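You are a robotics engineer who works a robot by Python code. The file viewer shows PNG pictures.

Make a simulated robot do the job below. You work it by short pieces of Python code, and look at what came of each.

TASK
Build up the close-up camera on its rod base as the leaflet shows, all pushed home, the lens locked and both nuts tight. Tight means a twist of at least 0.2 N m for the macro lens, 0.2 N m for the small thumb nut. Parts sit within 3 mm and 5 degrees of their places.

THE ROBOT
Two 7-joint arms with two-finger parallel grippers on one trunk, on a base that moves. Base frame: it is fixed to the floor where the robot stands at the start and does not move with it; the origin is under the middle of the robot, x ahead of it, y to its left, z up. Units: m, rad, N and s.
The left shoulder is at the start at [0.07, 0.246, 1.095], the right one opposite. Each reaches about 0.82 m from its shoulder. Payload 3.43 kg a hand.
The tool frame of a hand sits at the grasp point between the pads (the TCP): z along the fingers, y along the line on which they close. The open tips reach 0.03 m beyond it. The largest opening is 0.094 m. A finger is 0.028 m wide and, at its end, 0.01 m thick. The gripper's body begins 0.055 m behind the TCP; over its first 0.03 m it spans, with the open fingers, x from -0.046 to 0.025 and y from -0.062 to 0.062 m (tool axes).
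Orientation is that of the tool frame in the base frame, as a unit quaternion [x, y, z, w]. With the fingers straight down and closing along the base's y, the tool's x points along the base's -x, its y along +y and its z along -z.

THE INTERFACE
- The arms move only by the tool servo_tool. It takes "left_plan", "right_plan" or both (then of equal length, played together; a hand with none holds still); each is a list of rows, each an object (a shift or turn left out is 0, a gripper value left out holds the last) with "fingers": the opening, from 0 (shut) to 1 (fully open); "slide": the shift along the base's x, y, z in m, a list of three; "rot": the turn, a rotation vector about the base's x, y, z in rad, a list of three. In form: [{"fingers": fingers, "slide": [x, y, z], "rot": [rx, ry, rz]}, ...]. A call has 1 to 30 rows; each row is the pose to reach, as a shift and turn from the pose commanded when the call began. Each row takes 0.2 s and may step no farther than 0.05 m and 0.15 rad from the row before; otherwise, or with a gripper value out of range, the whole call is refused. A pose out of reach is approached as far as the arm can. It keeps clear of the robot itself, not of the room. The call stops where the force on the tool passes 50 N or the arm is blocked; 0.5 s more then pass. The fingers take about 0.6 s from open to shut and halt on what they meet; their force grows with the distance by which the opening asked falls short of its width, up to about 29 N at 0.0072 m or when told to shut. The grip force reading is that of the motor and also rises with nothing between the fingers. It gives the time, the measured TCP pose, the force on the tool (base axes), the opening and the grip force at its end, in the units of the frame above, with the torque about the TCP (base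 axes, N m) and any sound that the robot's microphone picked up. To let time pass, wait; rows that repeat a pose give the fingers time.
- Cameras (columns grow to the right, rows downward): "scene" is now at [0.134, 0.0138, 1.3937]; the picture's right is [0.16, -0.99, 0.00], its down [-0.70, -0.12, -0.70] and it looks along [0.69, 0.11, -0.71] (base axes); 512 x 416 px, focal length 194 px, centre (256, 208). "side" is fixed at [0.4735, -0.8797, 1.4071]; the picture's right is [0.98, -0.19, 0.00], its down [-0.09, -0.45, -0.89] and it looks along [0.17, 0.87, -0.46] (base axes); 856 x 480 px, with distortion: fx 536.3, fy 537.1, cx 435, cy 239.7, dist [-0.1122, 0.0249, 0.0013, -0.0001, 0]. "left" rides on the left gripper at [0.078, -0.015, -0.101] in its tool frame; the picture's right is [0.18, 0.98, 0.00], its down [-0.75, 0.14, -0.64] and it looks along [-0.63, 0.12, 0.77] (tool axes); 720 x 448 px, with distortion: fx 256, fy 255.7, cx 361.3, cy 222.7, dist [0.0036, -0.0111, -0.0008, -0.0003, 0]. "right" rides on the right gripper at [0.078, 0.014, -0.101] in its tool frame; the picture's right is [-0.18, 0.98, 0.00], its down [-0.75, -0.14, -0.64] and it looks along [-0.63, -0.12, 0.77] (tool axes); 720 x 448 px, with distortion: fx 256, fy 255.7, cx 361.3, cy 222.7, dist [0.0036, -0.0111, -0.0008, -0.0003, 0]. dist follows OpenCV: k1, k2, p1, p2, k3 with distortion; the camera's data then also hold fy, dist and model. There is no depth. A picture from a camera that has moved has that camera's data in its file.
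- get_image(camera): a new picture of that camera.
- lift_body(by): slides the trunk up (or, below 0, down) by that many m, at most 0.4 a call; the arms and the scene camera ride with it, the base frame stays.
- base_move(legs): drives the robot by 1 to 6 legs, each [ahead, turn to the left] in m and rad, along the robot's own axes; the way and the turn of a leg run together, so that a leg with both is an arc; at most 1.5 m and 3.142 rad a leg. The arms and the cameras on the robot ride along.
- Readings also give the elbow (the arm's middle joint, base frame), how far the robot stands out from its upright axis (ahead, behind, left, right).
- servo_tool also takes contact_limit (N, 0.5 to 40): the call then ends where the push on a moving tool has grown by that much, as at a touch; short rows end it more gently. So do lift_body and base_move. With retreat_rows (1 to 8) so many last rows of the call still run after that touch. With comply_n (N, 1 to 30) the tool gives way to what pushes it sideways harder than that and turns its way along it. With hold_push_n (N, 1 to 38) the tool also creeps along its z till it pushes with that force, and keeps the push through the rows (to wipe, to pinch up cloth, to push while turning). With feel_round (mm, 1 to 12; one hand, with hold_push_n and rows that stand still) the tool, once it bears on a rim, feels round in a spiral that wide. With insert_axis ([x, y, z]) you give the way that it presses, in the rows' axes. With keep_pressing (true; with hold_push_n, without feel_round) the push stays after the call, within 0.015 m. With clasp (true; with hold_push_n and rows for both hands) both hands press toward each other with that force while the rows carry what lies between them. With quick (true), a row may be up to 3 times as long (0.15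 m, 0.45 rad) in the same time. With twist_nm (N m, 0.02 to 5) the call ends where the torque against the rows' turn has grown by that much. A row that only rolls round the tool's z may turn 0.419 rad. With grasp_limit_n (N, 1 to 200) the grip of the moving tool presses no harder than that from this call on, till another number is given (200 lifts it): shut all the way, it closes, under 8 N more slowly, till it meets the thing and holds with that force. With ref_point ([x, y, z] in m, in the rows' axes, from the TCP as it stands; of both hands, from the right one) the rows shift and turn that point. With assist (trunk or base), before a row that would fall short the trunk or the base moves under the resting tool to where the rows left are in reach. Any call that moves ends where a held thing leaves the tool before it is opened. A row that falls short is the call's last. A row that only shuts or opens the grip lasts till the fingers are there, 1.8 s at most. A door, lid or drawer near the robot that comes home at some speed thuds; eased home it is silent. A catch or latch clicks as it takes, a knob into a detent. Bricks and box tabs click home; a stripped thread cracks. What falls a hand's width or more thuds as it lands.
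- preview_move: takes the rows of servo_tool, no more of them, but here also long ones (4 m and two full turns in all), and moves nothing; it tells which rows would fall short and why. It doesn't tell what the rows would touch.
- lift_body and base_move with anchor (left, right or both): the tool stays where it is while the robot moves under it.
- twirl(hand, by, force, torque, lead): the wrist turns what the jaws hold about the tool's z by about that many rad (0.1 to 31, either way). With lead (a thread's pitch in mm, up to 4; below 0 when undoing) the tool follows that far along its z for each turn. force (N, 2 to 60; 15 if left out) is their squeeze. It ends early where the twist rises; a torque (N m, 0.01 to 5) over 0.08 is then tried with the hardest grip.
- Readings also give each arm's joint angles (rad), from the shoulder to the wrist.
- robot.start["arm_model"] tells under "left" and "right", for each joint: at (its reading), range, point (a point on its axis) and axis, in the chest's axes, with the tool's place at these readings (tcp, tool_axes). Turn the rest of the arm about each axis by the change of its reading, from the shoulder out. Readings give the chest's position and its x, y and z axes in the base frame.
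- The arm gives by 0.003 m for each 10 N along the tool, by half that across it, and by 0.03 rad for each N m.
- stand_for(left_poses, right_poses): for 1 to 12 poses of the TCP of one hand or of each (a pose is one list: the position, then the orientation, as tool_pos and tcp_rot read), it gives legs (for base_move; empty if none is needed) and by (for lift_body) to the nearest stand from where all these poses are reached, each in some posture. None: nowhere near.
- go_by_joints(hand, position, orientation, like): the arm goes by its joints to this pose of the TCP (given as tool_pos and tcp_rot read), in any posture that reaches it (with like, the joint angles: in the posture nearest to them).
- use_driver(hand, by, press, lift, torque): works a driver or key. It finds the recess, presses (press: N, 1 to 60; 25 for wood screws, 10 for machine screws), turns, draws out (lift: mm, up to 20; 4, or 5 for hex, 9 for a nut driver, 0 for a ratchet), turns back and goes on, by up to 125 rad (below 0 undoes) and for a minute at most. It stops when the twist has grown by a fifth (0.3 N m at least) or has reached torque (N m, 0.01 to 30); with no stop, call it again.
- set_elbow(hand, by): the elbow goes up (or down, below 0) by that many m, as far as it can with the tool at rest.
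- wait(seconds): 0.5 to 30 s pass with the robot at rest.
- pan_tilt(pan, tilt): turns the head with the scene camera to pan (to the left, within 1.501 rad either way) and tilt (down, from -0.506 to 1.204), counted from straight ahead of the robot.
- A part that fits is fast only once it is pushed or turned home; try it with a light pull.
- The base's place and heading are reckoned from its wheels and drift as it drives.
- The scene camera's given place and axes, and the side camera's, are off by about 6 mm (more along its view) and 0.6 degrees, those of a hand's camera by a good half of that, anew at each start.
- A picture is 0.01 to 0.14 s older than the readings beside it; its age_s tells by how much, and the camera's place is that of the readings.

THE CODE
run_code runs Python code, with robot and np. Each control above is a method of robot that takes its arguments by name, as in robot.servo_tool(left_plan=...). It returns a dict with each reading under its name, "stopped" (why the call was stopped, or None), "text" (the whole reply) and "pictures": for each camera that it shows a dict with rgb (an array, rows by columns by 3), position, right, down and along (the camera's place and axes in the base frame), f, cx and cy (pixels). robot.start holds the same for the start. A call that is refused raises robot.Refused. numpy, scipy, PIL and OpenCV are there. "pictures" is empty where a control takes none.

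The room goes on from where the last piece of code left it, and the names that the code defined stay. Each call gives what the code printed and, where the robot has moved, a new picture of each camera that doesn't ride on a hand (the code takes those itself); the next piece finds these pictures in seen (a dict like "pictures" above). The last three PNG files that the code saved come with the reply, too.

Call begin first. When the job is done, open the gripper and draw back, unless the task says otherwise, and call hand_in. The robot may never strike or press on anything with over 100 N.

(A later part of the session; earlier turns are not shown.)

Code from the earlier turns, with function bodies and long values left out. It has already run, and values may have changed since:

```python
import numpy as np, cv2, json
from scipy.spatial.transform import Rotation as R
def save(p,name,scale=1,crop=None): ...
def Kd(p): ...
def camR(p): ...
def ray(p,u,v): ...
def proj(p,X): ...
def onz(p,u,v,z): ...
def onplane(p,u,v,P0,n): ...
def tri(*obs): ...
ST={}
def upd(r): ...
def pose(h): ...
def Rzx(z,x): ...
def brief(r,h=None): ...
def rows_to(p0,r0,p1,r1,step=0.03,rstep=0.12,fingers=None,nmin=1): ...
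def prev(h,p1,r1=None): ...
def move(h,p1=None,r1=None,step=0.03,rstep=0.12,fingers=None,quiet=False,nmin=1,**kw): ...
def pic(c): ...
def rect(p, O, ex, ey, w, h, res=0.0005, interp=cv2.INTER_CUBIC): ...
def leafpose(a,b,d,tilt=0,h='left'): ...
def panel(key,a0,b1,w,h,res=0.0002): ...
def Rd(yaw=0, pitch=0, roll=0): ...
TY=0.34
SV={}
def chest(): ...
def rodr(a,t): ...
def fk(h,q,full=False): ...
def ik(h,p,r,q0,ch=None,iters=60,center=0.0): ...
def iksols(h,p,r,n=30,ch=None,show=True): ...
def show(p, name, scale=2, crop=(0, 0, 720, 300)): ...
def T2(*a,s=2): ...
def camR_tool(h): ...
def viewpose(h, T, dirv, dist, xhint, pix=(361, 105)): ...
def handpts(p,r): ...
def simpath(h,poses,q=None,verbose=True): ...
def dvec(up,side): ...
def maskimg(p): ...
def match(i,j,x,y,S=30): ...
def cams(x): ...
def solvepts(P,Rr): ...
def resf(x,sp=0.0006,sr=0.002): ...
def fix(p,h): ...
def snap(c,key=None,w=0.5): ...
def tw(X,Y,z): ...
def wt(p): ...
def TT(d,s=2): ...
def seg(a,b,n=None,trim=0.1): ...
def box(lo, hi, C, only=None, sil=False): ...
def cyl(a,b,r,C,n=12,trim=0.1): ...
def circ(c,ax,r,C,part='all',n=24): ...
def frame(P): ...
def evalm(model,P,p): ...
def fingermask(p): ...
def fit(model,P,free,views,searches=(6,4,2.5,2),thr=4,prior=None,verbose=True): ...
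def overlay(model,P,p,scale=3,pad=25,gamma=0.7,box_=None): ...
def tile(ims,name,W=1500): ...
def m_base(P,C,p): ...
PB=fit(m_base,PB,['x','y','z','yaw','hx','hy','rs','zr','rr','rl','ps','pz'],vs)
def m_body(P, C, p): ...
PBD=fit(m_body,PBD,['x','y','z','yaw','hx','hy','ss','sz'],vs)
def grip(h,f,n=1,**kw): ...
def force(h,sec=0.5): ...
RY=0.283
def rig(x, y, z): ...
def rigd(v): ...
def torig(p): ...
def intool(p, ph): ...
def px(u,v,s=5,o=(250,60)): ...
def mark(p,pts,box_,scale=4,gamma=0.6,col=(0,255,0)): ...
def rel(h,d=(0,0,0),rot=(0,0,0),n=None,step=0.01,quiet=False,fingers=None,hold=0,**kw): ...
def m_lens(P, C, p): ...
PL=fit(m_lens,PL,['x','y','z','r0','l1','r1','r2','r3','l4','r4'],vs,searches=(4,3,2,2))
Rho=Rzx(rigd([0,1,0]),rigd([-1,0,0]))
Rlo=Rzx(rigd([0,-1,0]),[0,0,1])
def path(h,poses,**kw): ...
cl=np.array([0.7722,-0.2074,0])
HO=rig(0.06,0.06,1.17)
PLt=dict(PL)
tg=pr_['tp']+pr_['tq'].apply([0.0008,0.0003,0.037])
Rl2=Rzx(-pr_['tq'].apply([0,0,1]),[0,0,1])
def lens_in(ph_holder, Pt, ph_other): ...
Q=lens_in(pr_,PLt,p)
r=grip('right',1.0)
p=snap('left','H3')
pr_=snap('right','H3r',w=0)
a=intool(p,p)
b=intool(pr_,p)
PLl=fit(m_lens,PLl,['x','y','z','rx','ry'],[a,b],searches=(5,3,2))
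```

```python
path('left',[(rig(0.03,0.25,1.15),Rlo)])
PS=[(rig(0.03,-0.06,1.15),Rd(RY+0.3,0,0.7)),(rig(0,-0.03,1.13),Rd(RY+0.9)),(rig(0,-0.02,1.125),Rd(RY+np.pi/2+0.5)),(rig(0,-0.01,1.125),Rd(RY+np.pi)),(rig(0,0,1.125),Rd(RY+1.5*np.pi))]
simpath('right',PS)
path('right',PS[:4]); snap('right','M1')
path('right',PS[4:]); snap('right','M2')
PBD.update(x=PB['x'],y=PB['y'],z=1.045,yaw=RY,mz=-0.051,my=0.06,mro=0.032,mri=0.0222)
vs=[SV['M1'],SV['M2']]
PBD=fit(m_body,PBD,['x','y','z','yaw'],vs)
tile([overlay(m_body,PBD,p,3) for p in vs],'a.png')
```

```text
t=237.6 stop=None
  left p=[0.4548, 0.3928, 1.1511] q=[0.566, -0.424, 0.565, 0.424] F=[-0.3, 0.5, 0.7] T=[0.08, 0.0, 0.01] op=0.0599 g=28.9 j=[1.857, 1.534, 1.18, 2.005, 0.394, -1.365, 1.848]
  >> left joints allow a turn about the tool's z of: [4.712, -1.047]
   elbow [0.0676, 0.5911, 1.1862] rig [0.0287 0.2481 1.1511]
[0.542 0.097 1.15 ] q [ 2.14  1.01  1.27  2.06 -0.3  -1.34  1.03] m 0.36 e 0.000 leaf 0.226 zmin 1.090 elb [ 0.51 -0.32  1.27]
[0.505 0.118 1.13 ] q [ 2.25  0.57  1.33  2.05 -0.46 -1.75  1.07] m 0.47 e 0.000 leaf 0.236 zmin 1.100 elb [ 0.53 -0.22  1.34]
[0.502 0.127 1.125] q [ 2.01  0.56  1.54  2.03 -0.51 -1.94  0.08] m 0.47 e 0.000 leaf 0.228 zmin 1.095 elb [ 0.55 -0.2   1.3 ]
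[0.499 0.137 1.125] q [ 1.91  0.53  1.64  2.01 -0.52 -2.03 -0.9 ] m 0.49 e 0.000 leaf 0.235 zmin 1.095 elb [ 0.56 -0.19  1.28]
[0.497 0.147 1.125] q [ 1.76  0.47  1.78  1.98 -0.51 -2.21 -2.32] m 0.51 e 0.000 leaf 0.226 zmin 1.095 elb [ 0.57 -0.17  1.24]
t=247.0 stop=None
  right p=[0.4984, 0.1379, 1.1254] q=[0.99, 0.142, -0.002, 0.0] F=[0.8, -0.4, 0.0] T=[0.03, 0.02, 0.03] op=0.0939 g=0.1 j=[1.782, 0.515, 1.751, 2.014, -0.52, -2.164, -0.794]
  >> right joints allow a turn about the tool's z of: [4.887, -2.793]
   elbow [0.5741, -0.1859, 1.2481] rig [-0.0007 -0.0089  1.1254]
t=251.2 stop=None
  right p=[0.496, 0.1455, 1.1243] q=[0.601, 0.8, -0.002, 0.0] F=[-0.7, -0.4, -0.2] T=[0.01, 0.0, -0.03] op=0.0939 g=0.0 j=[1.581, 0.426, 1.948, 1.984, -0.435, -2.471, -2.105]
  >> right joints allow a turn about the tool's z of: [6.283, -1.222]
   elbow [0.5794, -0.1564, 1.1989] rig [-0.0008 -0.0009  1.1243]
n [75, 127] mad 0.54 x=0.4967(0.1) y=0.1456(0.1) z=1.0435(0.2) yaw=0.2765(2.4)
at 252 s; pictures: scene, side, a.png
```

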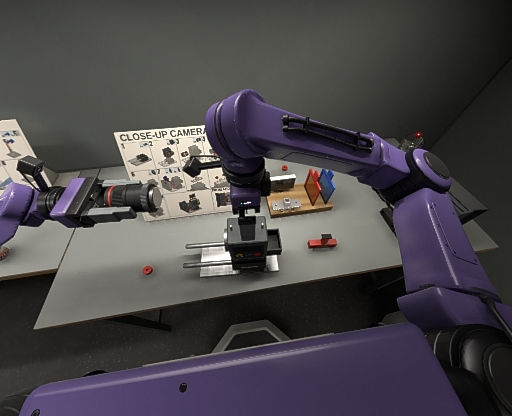

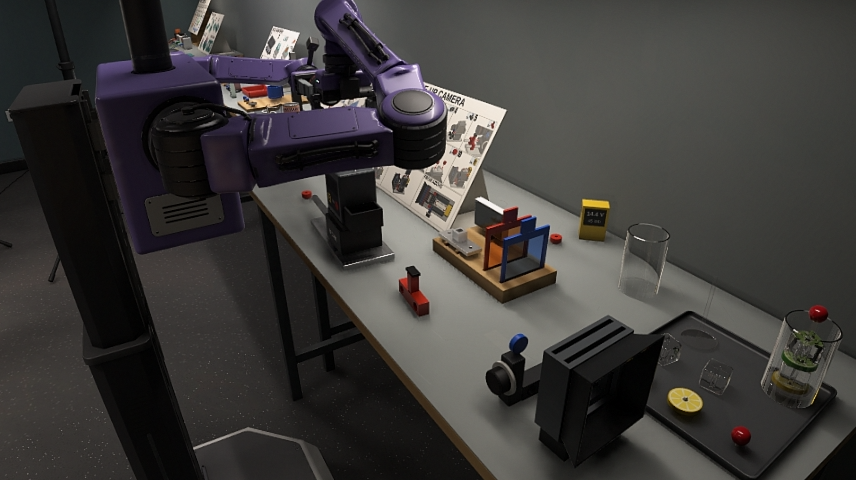

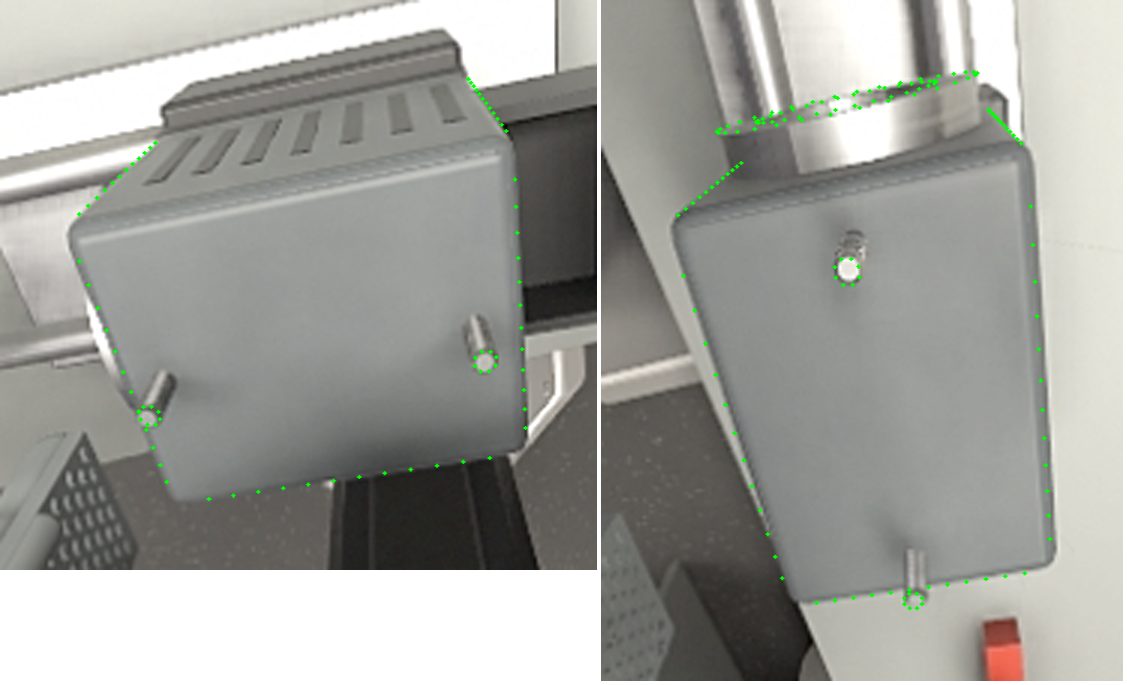

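```python
RY=0.28; PB.update(x=0.4967,y=0.1457)
Rq=Rd(RY+1.5*np.pi)
move('right',rig(0,0.014,1.09),Rq,quiet=True); move('right',rig(0,0.014,1.085),Rq,quiet=True)
r=move('right',rig(0,0.014,1.028),Rq,contact_limit=5)
assert not r['stopped']
r=grip('right',0.0); brief(r,'right')
Rlo=Rzx(rigd([0,-1,0]),[0,0,1])
path('left',[(rig(0,0.24,1.03),Rlo),(rig(0,0.19,0.997),Rlo),(rig(0,0.15,0.995),Rlo),(rig(0,0.145,0.995),Rlo)],step=0.02)
p=snap('left','N1'); pr_=snap('right','N1r',w=0)
def toworld(Pt,ph):
    o,Rr=frame(Pt); ow=ph['tp']+ph['tq'].apply(o); Q=dict(Pt); Q.update(x=ow[0],y=ow[1],z=ow[2],yaw=0,rx=0,ry=0,R0=ph['tq']*Rr); return Q
Q=toworld(PLl,p); print(torig(frame(Q)[0]))
tile([overlay(m_body,PBD,p,3,pad=30),overlay(m_body,PBD,pr_,3,box_=(220,0,520,200)),overlay(m_lens,Q,pr_,3,box_=(220,0,520,200))],'a.png',1700)
```

```text
t=256.2 stop=None
  right p=[0.4927, 0.1597, 1.0287] q=[0.601, 0.799, -0.002, -0.001] F=[1.3, -0.3, 0.5] T=[-0.01, -0.01, -0.02] op=0.0939 g=0.1 j=[1.276, 0.391, 1.922, 2.032, -0.782, -2.436, -2.152]
  >> right joints allow a turn about the tool's z of: [6.283, -1.047]
t=257.1 stop=None
  right p=[0.4919, 0.1594, 1.0283] q=[0.6, 0.8, 0.0, 0.0] F=[-3.6, 1.6, 0.6] T=[0.07, -0.07, 0.02] op=0.0803 g=29.3 j=[1.274, 0.391, 1.922, 2.035, -0.785, -2.435, -2.152]
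  >> right joints allow a turn about the tool's z of: [6.283, -1.047]
t=262.7 stop=None
  left p=[0.4567, 0.2845, 0.9954] q=[0.562, -0.426, 0.564, 0.428] F=[-0.3, 0.0, 0.7] T=[0.06, -0.02, 0.01] op=0.0599 g=29.6 j=[1.555, 1.246, 0.993, 2.054, 0.464, -1.023, 1.145]
  >> left joints allow a turn about the tool's z of: [4.363, -2.269]
   elbow [0.1496, 0.5964, 1.1671] rig [-0.0001  0.1444  0.9954]
[-0.0007  0.0751  0.9943]
at 263 s; pictures: scene, side, a.png
```

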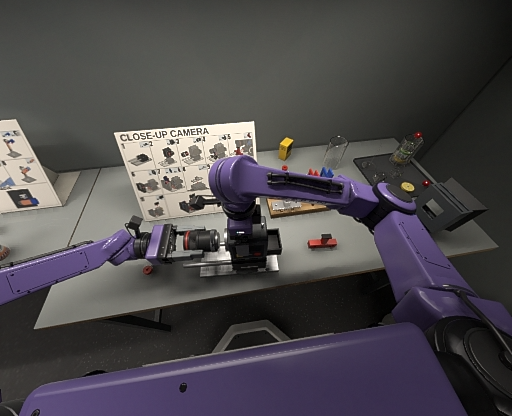

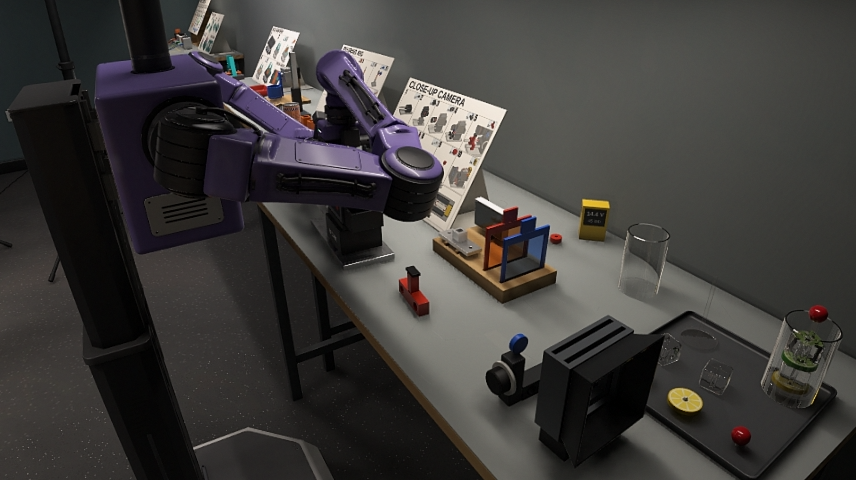

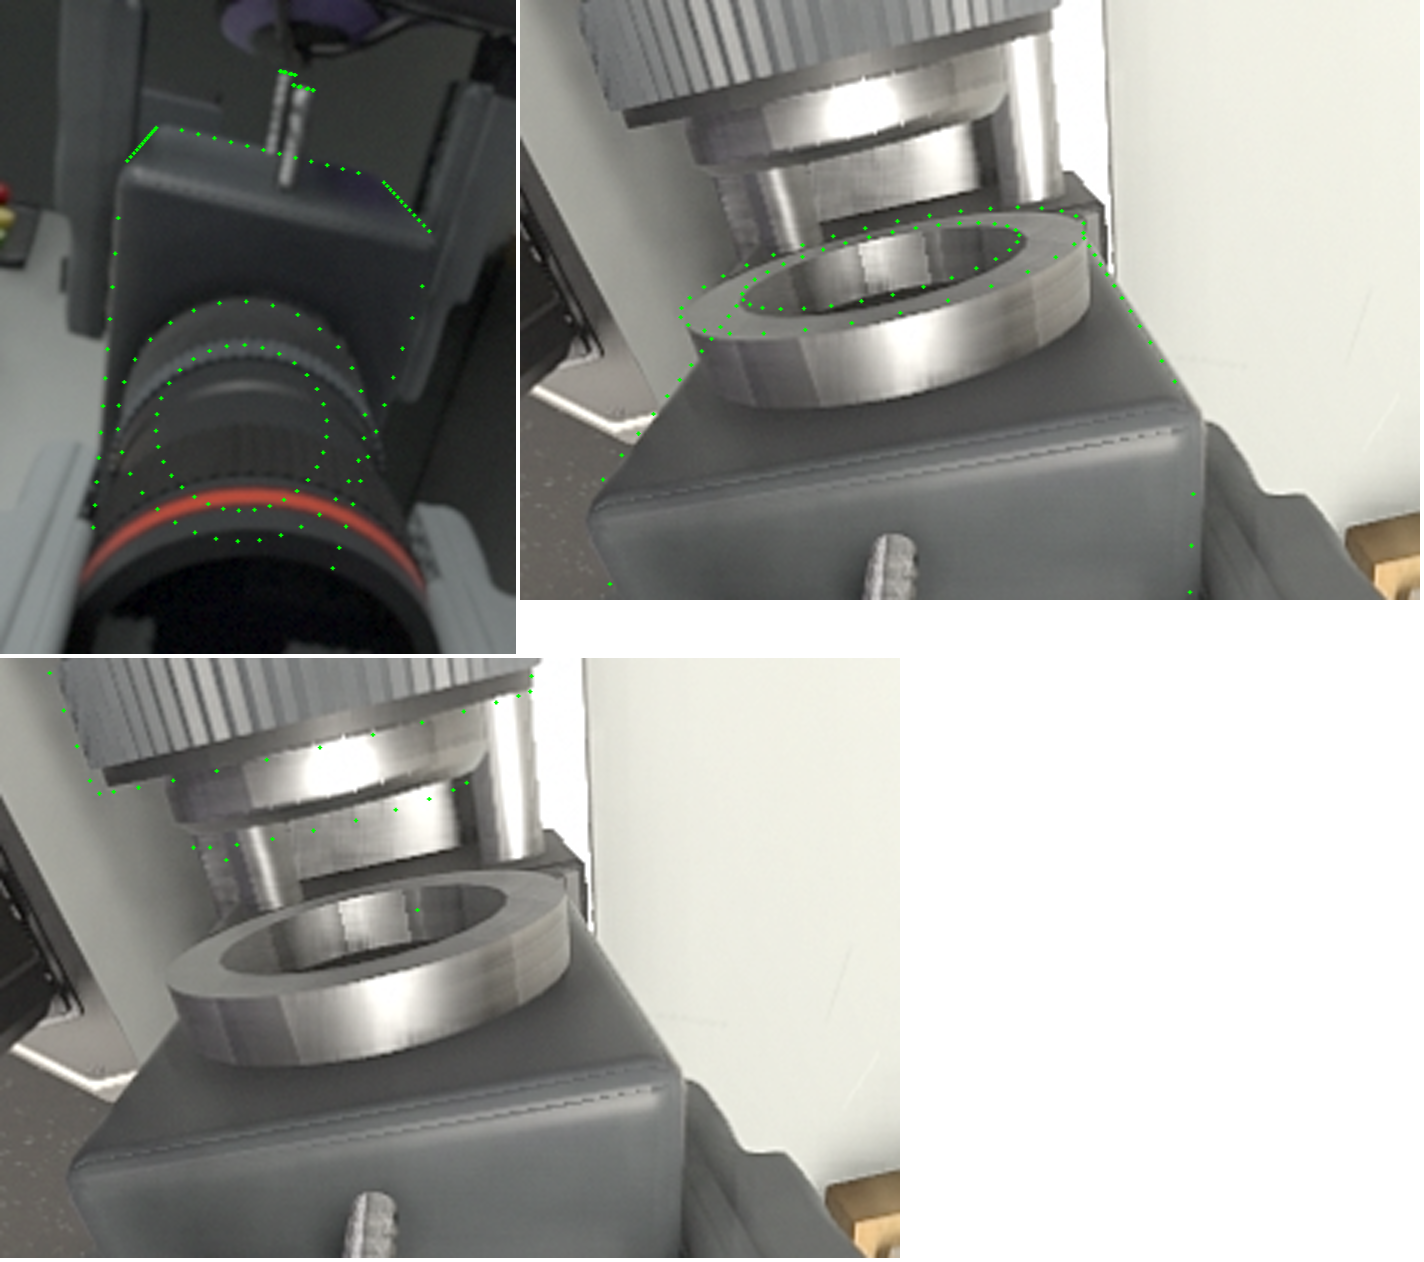

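```python
def m_mount(P,C,p):
    L=circ([0,0,0],[0,1,0],P['ro'],C,n=48)
    if p['cam']=='right':
        L+=circ([0,0,0],[0,1,0],P['ri'],C,n=48)+circ([0,-0.01,0],[0,1,0],P['ro'],C,'near',n=48)+cyl([0,0,0],[0,-0.01,0],P['ro'],C,n=4)
    else:
        L=[(l[0],l[1],l[0][:,2]>0.015) for l in L]
    return L
c=rig(0,0.06,0.994); PM=dict(x=c[0],y=c[1],z=c[2],yaw=RY,ro=0.032,ri=0.0222)
PM=fit(m_mount,PM,['x','y','z','ri'],[pr_,p],searches=(5,3,2)); print('mount',torig(frame(PM)[0]))
def m_spig(P,C,p):
    if p['cam']=='right':
        return circ([0,0,0],[0,0,1],P['rs']-0.001,C,'near',n=48)+cyl([0,0,-0.001],[0,0,-0.008],P['rs'],C,n=4)+circ([0,0,-0.008],[0,0,1],0.029,C,'near',n=48)+cyl([0,0,-0.011],[0,0,-0.021],0.0305,C,n=8)
    return [(l[0],l[1],l[0][:,0]>0.012) for l in circ([0,0,-0.010],[0,0,1],0.0305,C,n=48)]
Q['rs']=0.0215
Q2=fit(m_spig,Q,['x','y','z','rs'],[pr_,p],searches=(5,3,2)); print('spigot',torig(frame(Q2)[0]))
tile([overlay(m_mount,PM,pr_,4,pad=10),overlay(m_spig,Q2,pr_,4,pad=10),overlay(m_mount,PM,p,5,gamma=0.4),overlay(m_spig,Q2,p,5,gamma=0.4)],'a.png',1700)
```

```text
n [113, 16] mad 0.25 x=0.4807(0.1) y=0.2027(0.0) z=0.9929(0.2) ri=0.0229(0.1)
mount [0.0004 0.0592 0.9929]
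n [40, 16] mad 0.28 x=0.4757(0.1) y=0.2183(0.1) z=0.9932(0.1) rs=0.0220(0.1)
spigot [-0.0002  0.0756  0.9932]
at 263 s; pictures: a.png
```

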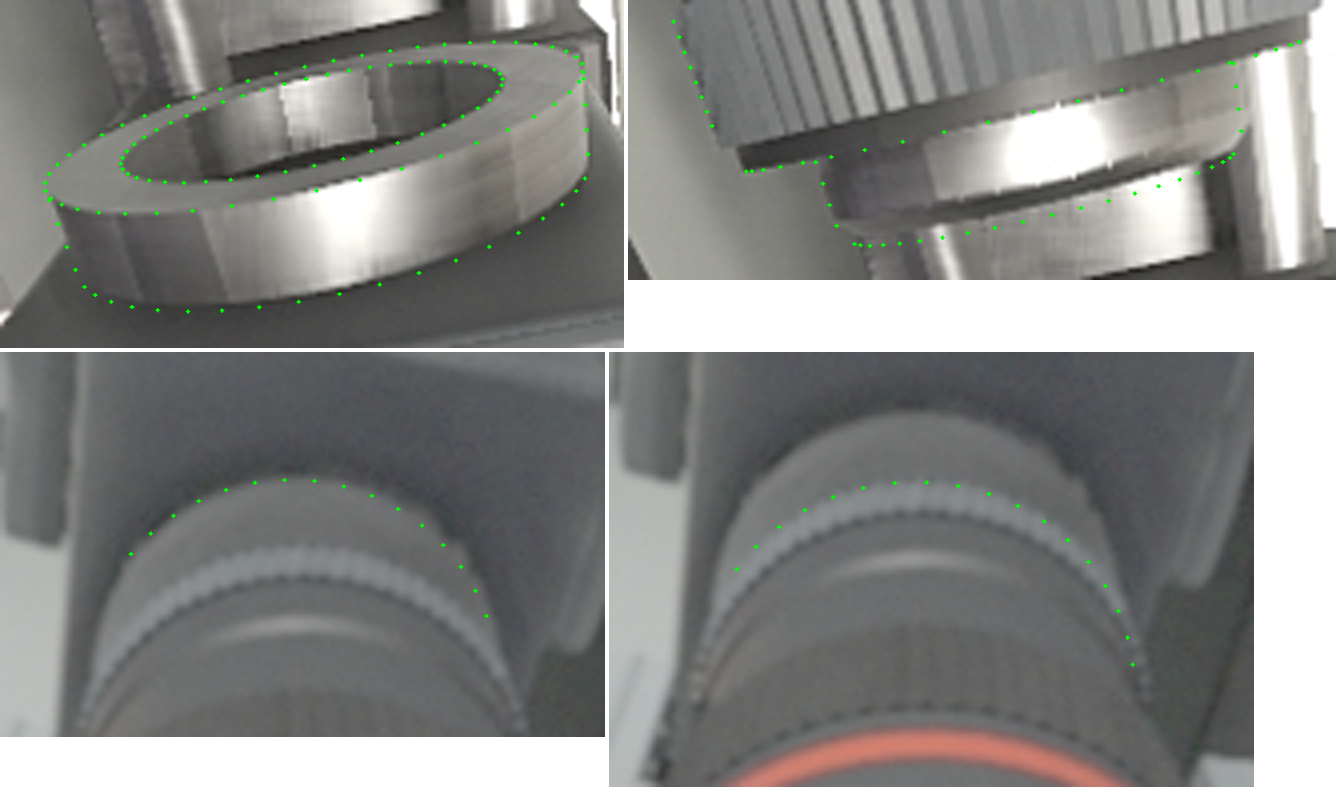

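```python
rel('left',rigd([0.0006,-0.01,-0.0003]),n=3,quiet=True)
r=rel('left',rigd([0,-0.019,0]),step=0.0015,contact_limit=6)
print(force('left'),force('right'))
pr_=snap('right','N2r',w=0); save(mark(pr_,[],(220,0,520,200),4,0.7),'a.png')
```

```text
t=267.6 stop=stopped in row 10 (left hand): the force on the tool changed by as much as was asked; the commanded pose now lies on the row's line, as far along as the tool got
  left p=[0.4624, 0.2686, 0.9935] q=[0.562, -0.424, 0.567, 0.428] F=[0.6, 2.7, -0.8] T=[-0.02, -0.02, 0.03] op=0.0599 g=29.0 j=[1.538, 1.199, 1.004, 2.065, 0.489, -0.967, 1.091]
  >> left joints allow a turn about the tool's z of: [4.363, -2.269] | stopped in row 10 (left hand): the force on the tool changed by as much as was asked; the commanded pose now lies on the row's line, as far along as the tool got
   rig [0.001  0.1276 0.9935] Frig [ 1.3  2.4 -0.8]
(array([ 0.1,  1.9, -0.2]), array([-0.04, -0.04,  0.08])) (array([-3.6,  0.7,  0.9]), array([-0.32, -0.08, -0.08]))
at 269 s; pictures: scene, side, a.png
```

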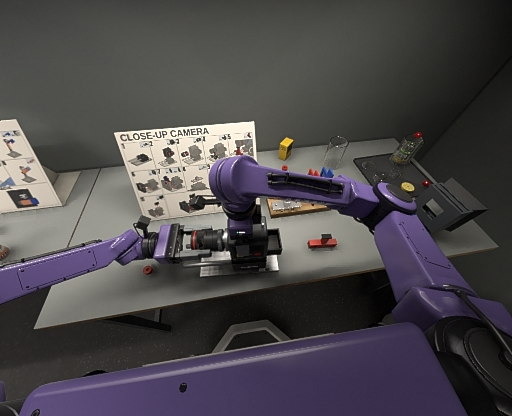

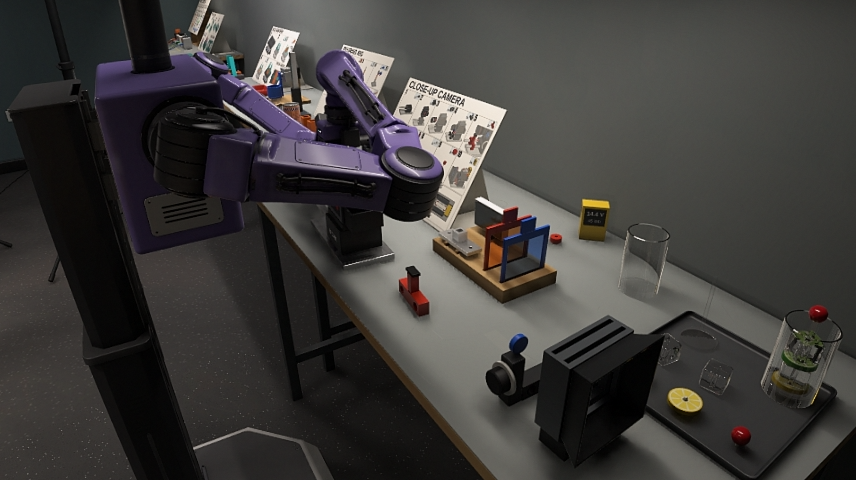

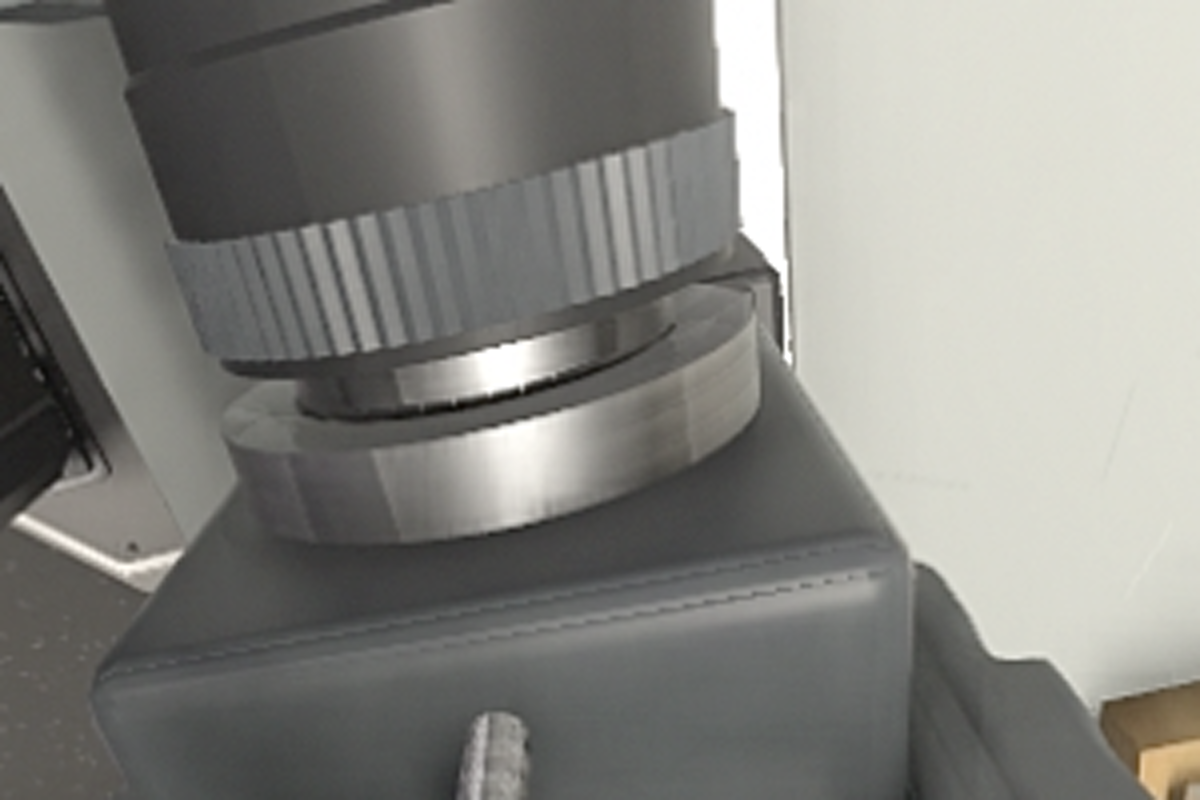

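```python
r=rel('left',[0,0,0],n=5,hold_push_n=12,feel_round=3)
print(force('left'),force('right'))
pr_=snap('right','N3r',w=0); save(mark(pr_,[],(220,0,520,200),4,0.7),'a.png')
```

```text
t=282.4 stop=stopped in row 5 (left hand): it sank and bears again, or is held from two sides; the commanded pose is now the measured one
  left p=[0.4607, 0.2617, 0.9951] q=[0.571, -0.413, 0.565, 0.429] F=[0.3, 0.4, 0.2] T=[-0.08, 0.01, 0.01] op=0.0596 g=28.1 j=[1.559, 1.201, 0.981, 2.094, 0.503, -0.925, 1.075]
  >> left joints allow a turn about the tool's z of: [4.363, -2.269] | the left tool went since the first touch: [-0.0011, -0.0055, 0.0014] | stopped in row 5 (left hand): it sank and bears again, or is held from two sides; the commanded pose is now the measured one
   rig [-0.0025  0.1214  0.9951] Frig [0.4 0.3 0.2]
(array([-0.4,  1.4,  0. ]), array([-0.04, -0.01,  0.  ])) (array([-1.2,  2. ,  0.4]), array([0.06, 0.01, 0.  ]))
at 283 s; pictures: scene, side, a.png
```

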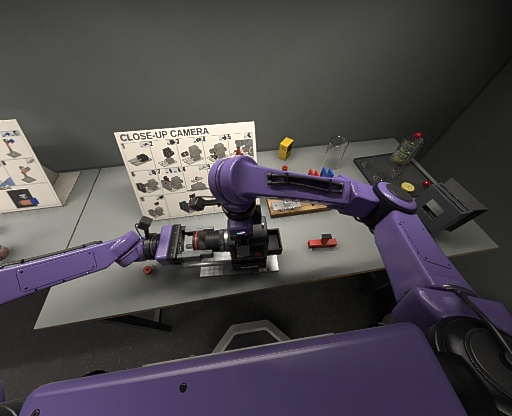

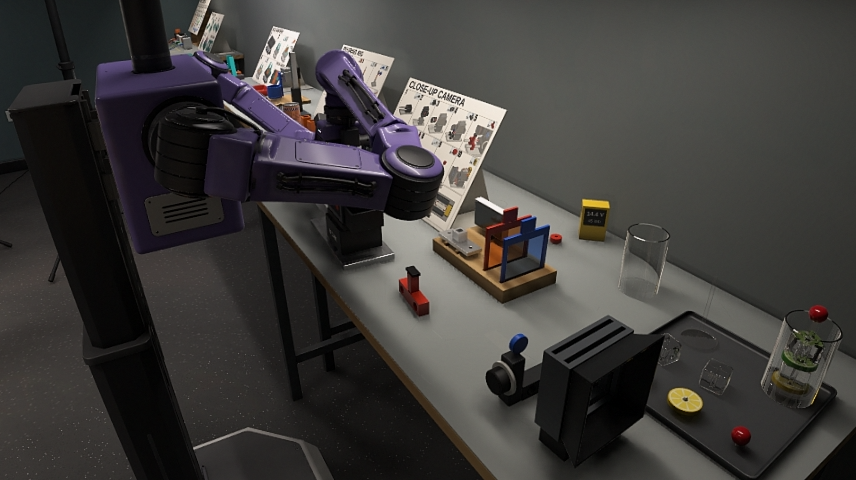

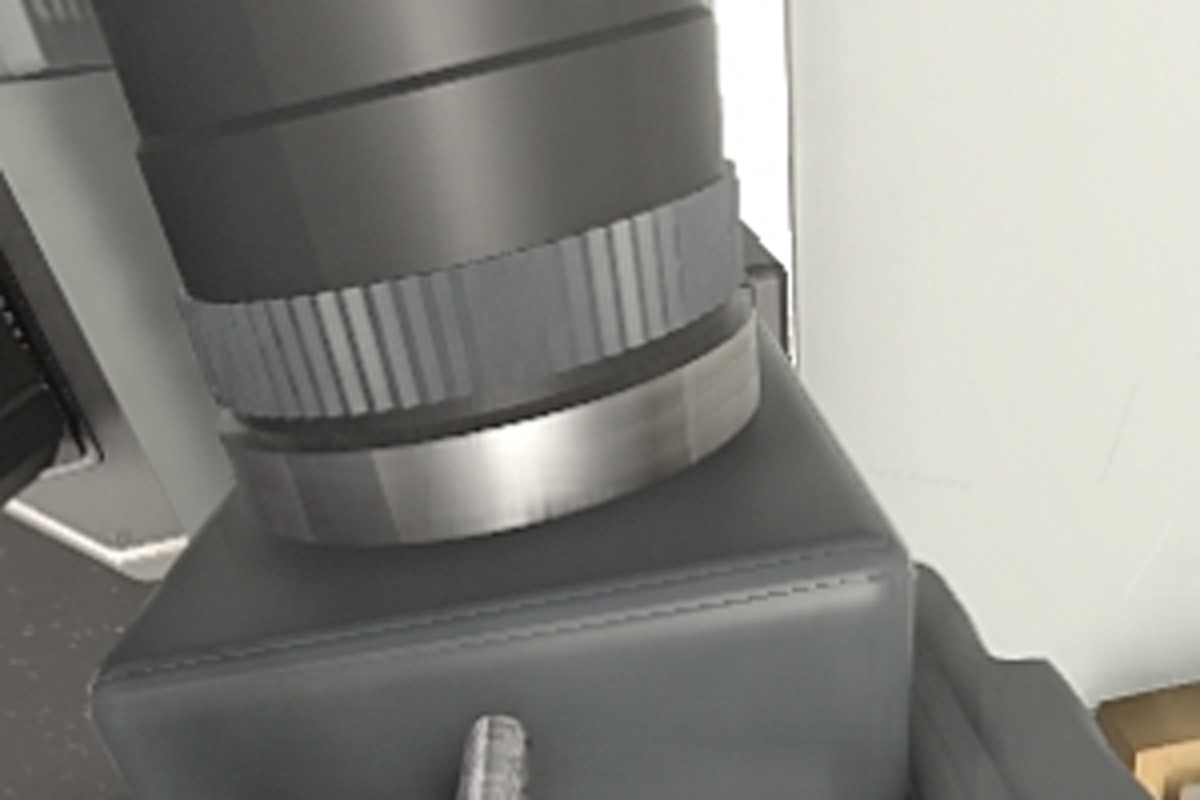

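```python
Rr_=R.from_rotvec([0,0,-RY])
def st(h,r=None):
    p_,r_=pose(h); M=(Rr_*r_).as_matrix()
    print(' %s rig'%h,torig(p_),'z',M[:,2].round(3),'x',M[:,0].round(3),'F',Rr_.apply(ST[h+'_wrist_force']).round(1),'T',Rr_.apply(ST[h+'_ft_torque']).round(2),'op',ST[h+'_opening'])
st('left'); st('right')
ax=rigd([0,-1,0])
def twist(a,n,**kw):
    c=rig(-0.0005,0.12,0.9935)
    ref=c-pose('left')[0]; ref-=ax*ref.dot(ax)
    r=rel('left',[0,0,0],ax*a,n=n,quiet=True,ref_point=ref.tolist(),**kw)
    print([l for l in r['text'].split('\n') if not l.startswith(('time_s','left_','right_','trunk travel','robot x','stands out','chest ','head pan'))])
    st('left'); st('right'); return r
r=twist(0.3,8,hold_push_n=6,twist_nm=0.4)
pr_=snap('right','N4r'); st('left'); save(mark(pr_,[],(220,0,520,200),4,0.7),'a.png')
```

```text
left rig [-0.0025  0.1213  0.9953] z [ 0.012 -1.     0.004] x [0.022 0.004 1.   ] F [-0.5  0.1 -0.3] T [-0.02  0.01  0.  ] op 0.0596
 right rig [-0.0013  0.0143  1.0286] z [ 0.    -0.007 -1.   ] x [-0.014  1.    -0.007] F [-0.6  2.3  0.4] T [ 0.06 -0.01  0.  ] op 0.0803
["left joints allow a turn about the tool's z of: [4.363, -2.618]"]
 left rig [-0.0027  0.1213  0.9949] z [ 0.013 -1.     0.007] x [-0.275  0.003  0.961] F [2.2 5.3 0.3] T [0.06 0.04 0.06] op 0.0596
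 right rig [-0.0012  0.0145  1.0285] z [ 0.   -0.01 -1.  ] x [-0.017  1.    -0.01 ] F [-1.4  1.9  0.2] T [ 0.27 -0.41  0.  ] op 0.0803
 left rig [-0.0026  0.1212  0.995 ] z [ 0.01  -1.     0.005] x [-0.277  0.002  0.961] F [-0.2  5.2  0.6] T [ 0.12 -0.    0.  ] op 0.0596
at 286 s; pictures: scene, side, a.png
```

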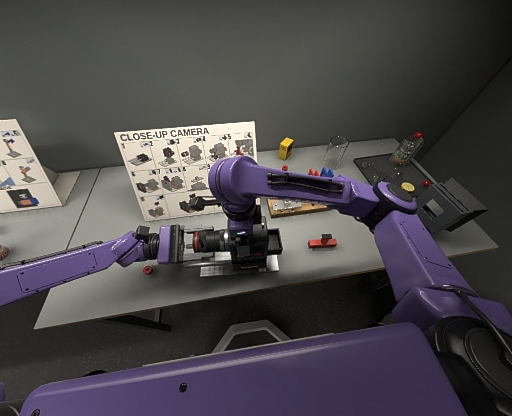

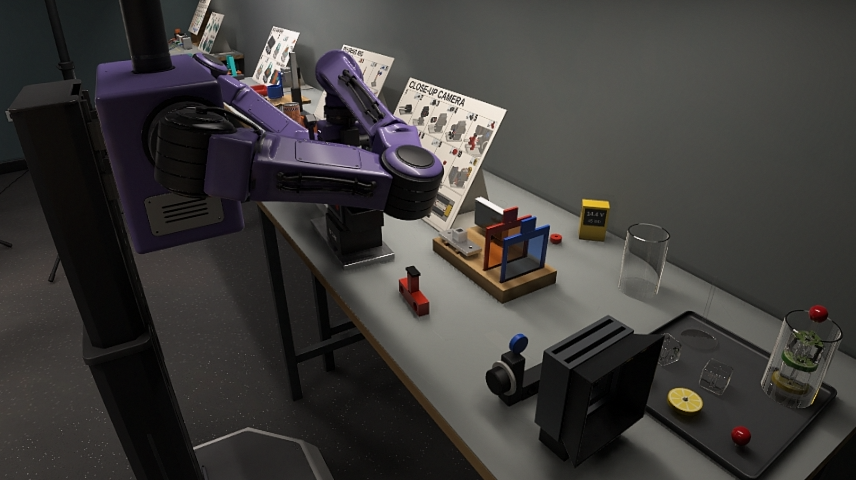

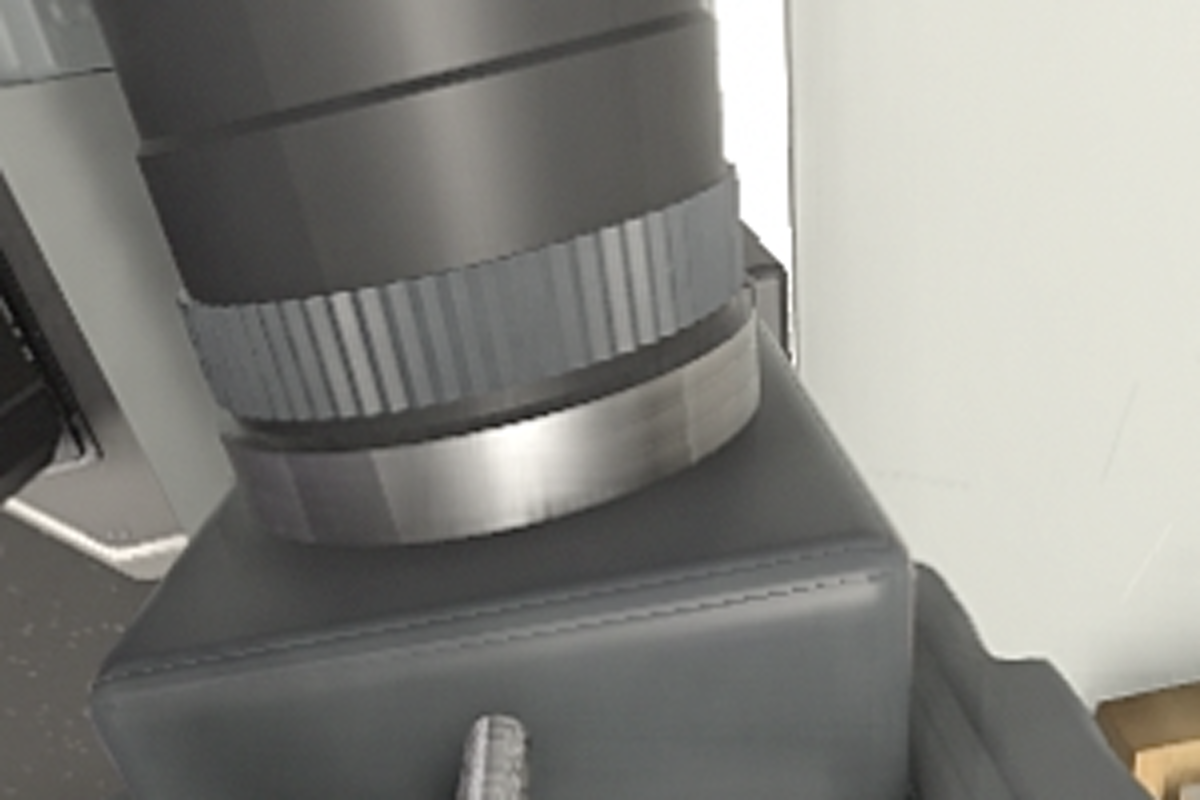

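```python
for i in range(5):
    r=twist(0.25,8,hold_push_n=6,twist_nm=0.3)
    if r['stopped'] or abs(Rr_.apply(ST['left_ft_torque'])[1])>0.25: break
pr_=snap('right','N5r'); st('left'); save(mark(pr_,[],(220,0,520,200),4,0.7),'a.png')
```

```text
["left joints allow a turn about the tool's z of: [3.84, -2.793]"]
 left rig [-0.0027  0.1211  0.9948] z [ 0.011 -1.     0.006] x [-0.504 -0.     0.863] F [1.  6.3 0.9] T [ 0.21  0.02 -0.04] op 0.0596
 right rig [-0.0012  0.0145  1.0285] z [ 0.   -0.01 -1.  ] x [-0.017  1.    -0.01 ] F [-1.4  0.8 -0.1] T [ 0.23 -0.47  0.01] op 0.0803
["left joints allow a turn about the tool's z of: [4.014, -2.967]"]
 left rig [-0.0028  0.121   0.9948] z [ 0.009 -1.     0.003] x [-0.701 -0.004  0.713] F [ 2.3  3.9 -0.1] T [ 0.29  0.03 -0.04] op 0.0596
 right rig [-0.0012  0.0145  1.0285] z [ 0.    -0.007 -1.   ] x [-0.017  1.    -0.007] F [ 0.4  1.8 -0.3] T [0.33 0.08 0.14] op 0.0803
["left joints allow a turn about the tool's z of: [3.316, -3.316]"]
 left rig [-0.0038  0.1217  0.9951] z [ 0.007 -1.     0.003] x [-0.854 -0.004  0.521] F [1.3 7.7 3.5] T [0.35 0.19 0.2 ] op 0.0596
 right rig [-0.0012  0.0145  1.0285] z [ 0.   -0.01 -1.  ] x [-0.017  1.    -0.01 ] F [ 0.2 -0.1 -1.1] T [-0.23  0.    0.03] op 0.0803
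t=294.4 stop=stopped in row 8 (left hand): the torque grew by the amount asked; the commanded pose is now the measured one
  left p=[0.4596, 0.2613, 0.9951] q=[0.21, -0.673, 0.709, 0.013] F=[-0.6, 1.2, 0.7] T=[0.04, 0.02, -0.01] op=0.0596 g=29.2 j=[1.388, 1.225, 1.171, 2.087, 0.396, -0.92, -0.113]
  >> left joints allow a turn about the tool's z of: [3.142, -3.491] | stopped in row 8 (left hand): the torque grew by the amount asked; the commanded pose is now the measured one
   rig [-0.0037  0.1214  0.9951] Frig [-0.2  1.3  0.7]
["left joints allow a turn about the tool's z of: [3.142, -3.491]", 'stopped in row 8 (left hand): the torque grew by the amount asked; the commanded pose is now the measured one']
 left rig [-0.0037  0.1214  0.9951] z [ 0.004 -1.     0.006] x [-0.949 -0.002  0.315] F [-0.2  1.3  0.7] T [ 0.04  0.01 -0.01] op 0.0596
 right rig [-0.0012  0.0145  1.0285] z [ 0.    -0.007 -1.   ] x [-0.017  1.    -0.007] F [-0.5  2.7 -0.2] T [-0.26  0.04  0.  ] op 0.0803
 left rig [-0.0037  0.1214  0.9951] z [ 0.004 -1.     0.006] x [-0.949 -0.002  0.315] F [-0.1  0.5  0.4] T [ 0.05  0.01 -0.07] op 0.0596
at 295 s; pictures: scene, side, a.png
```

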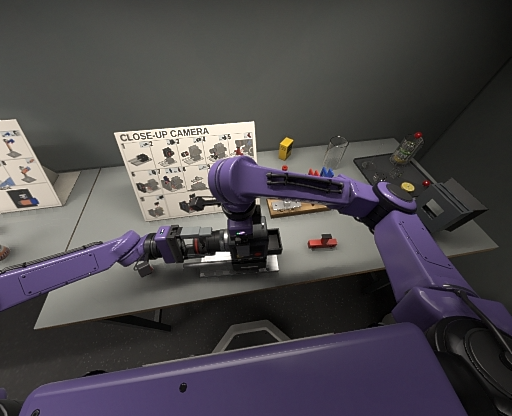

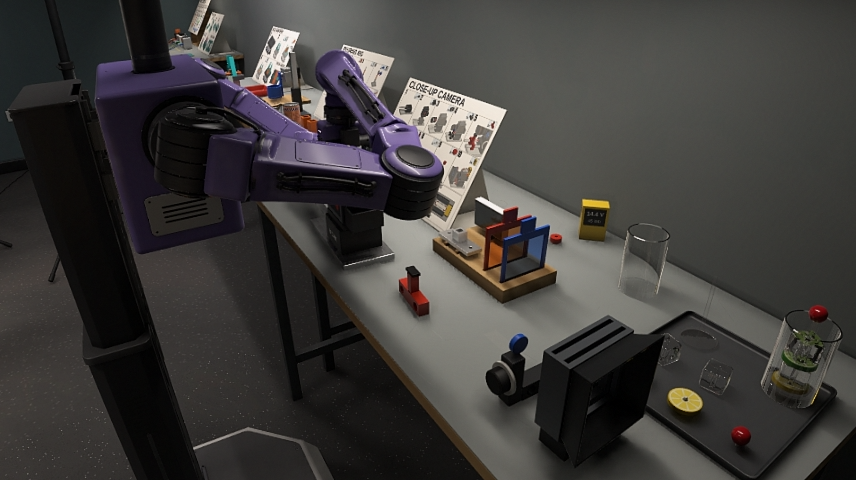

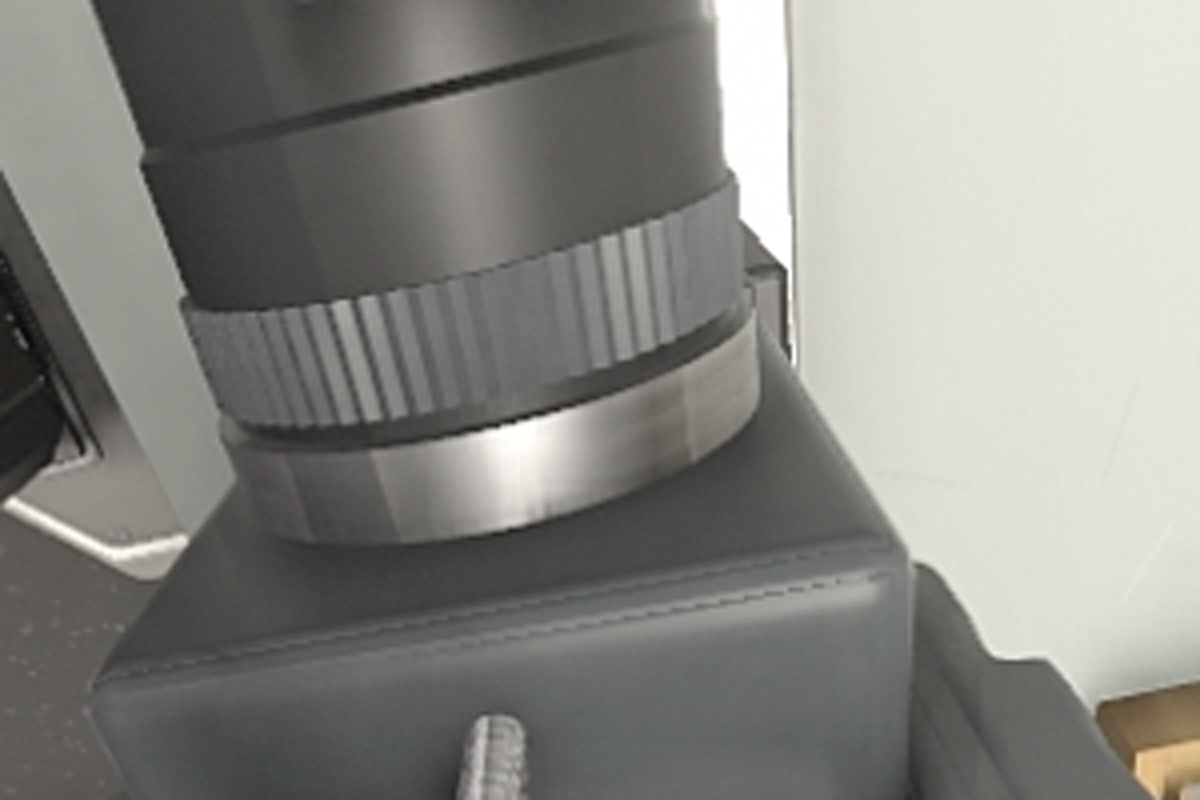

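```python
def Trig(h): return Rr_.apply(ST[h+'_ft_torque'])
def roll(h): M=(Rr_*pose(h)[1]).as_matrix(); return np.arctan2(-M[0,0],M[2,0])
for i in range(8):
    r=rel('left',[0,0,0],ax*0.006,n=1,hold=3,quiet=True)
    print(i,'roll %.3f'%roll('left'),'T',Trig('left').round(2),'F',Rr_.apply(ST['left_wrist_force']).round(1),'right T',Trig('right').round(2),[l for l in r['text'].split('\n') if 'sound' in l])
    if Trig('left')[1]>0.3: break
print(force('left',1))
```

```text
0 roll 1.250 T [ 0.03 -0.11  0.01] F [0.2 0.9 2. ] right T [-0.22  0.49  0.07] []
1 roll 1.250 T [-0.12  0.31  0.01] F [-0.   2.8  0.7] right T [-0.27 -0.01  0.  ] []
(array([-0.2,  1.9,  0.1]), array([-0.25,  0.28, -0.02]))
at 298 s; pictures: scene, side
```

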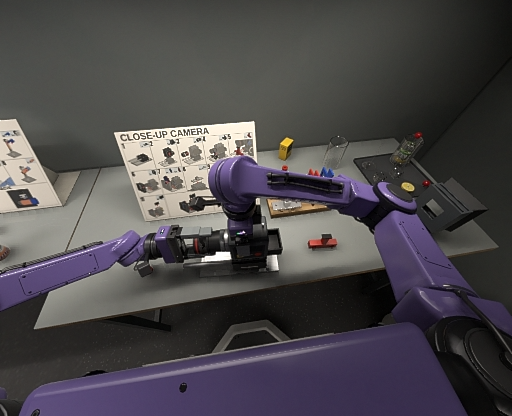

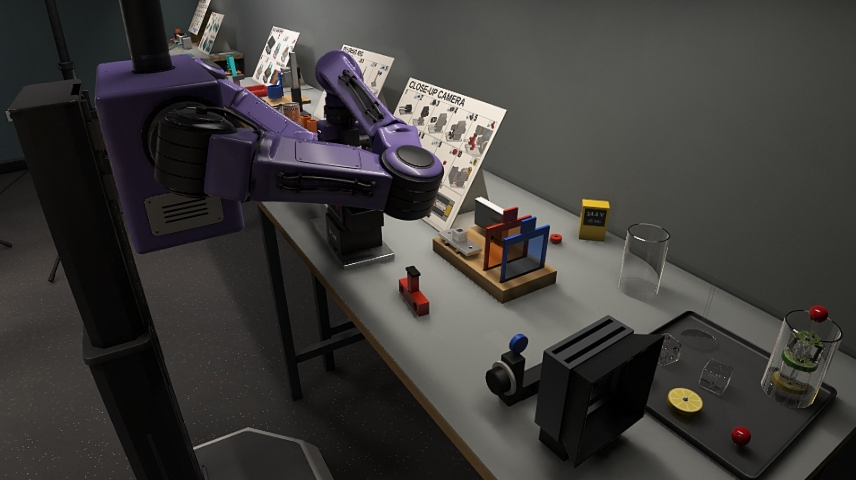

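```python
for k in range(2):
    for i in range(4):
        upd(robot.wait(seconds=0.5)); print('roll %.3f'%roll('left'),'T',Trig('left').round(2),'F',Rr_.apply(ST['left_wrist_force']).round(1),'right T',Trig('right').round(2),ST['left_joint angles'][6])
    if k==0: r=rel('left',[0,0,0],ax*0.004,n=1,hold=1,quiet=True); print('step')
```

```text
roll 1.250 T [-0.18  0.29 -0.01] F [-0.1  3.8  0.6] right T [-0.11 -0.04 -0.03] -0.113
roll 1.250 T [-0.17  0.26  0.01] F [-0.1  3.2 -0.3] right T [-0.31  0.08 -0.02] -0.113
roll 1.250 T [-0.26  0.3   0.01] F [-0.   2.8  1.1] right T [ 0.25 -0.01  0.06] -0.113
roll 1.250 T [-0.23  0.28 -0.04] F [0.2 3.1 0.1] right T [0.3  0.1  0.11] -0.113
step
roll 1.251 T [-0.13  0.28  0.03] F [-0.1  2.7  0.6] right T [-0.36  0.07 -0.04] -0.113
roll 1.251 T [-0.26  0.28 -0.03] F [0.6 2.7 0.3] right T [ 0.23 -0.13  0.07] -0.113
roll 1.251 T [-0.26  0.24 -0.02] F [0.5 3.  1.1] right T [0.33 0.1  0.11] -0.115
roll 1.251 T [-0.32  0.34 -0.01] F [0.8 3.7 0.2] right T [ 0.29 -0.24  0.09] -0.115
at 303 s; pictures: scene, side
```

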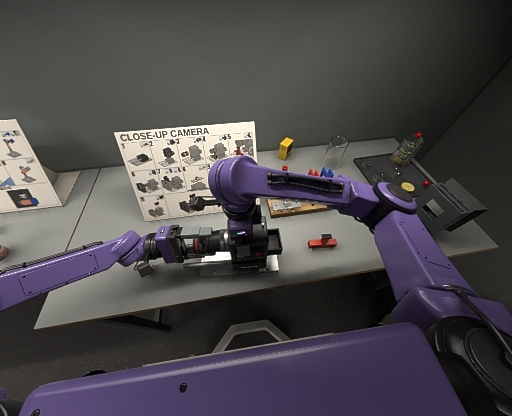

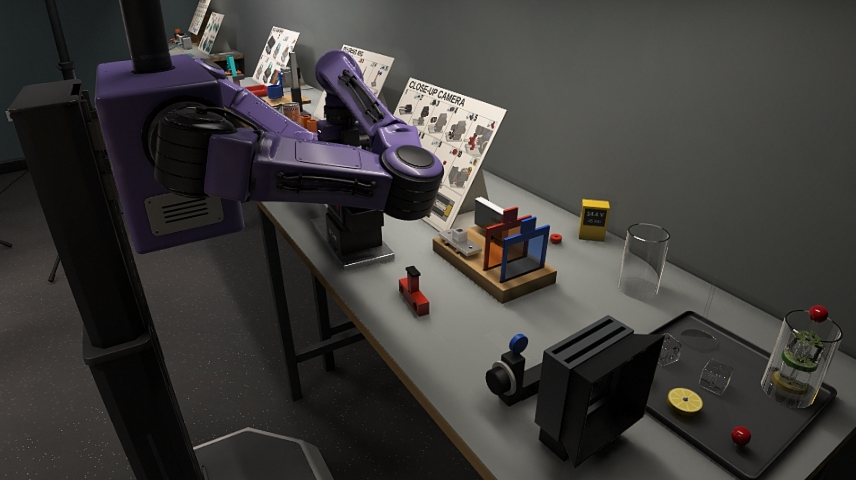

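```python
for k in range(4):
    r=rel('left',[0,0,0],ax*0.004,n=1,hold=3,quiet=True)
    upd(robot.wait(seconds=1)); print('roll %.3f'%roll('left'),'T',Trig('left').round(2),'F',Rr_.apply(ST['left_wrist_force']).round(1),ST['left_joint angles'][6],[l for l in r['text'].split('\n') if 'sound' in l])
    if Trig('left')[1]>0.38: break
```

```text
roll 1.251 T [-0.24  0.56 -0.03] F [2.5 2.7 4. ] -0.117 []
at 305 s; pictures: scene, side
```

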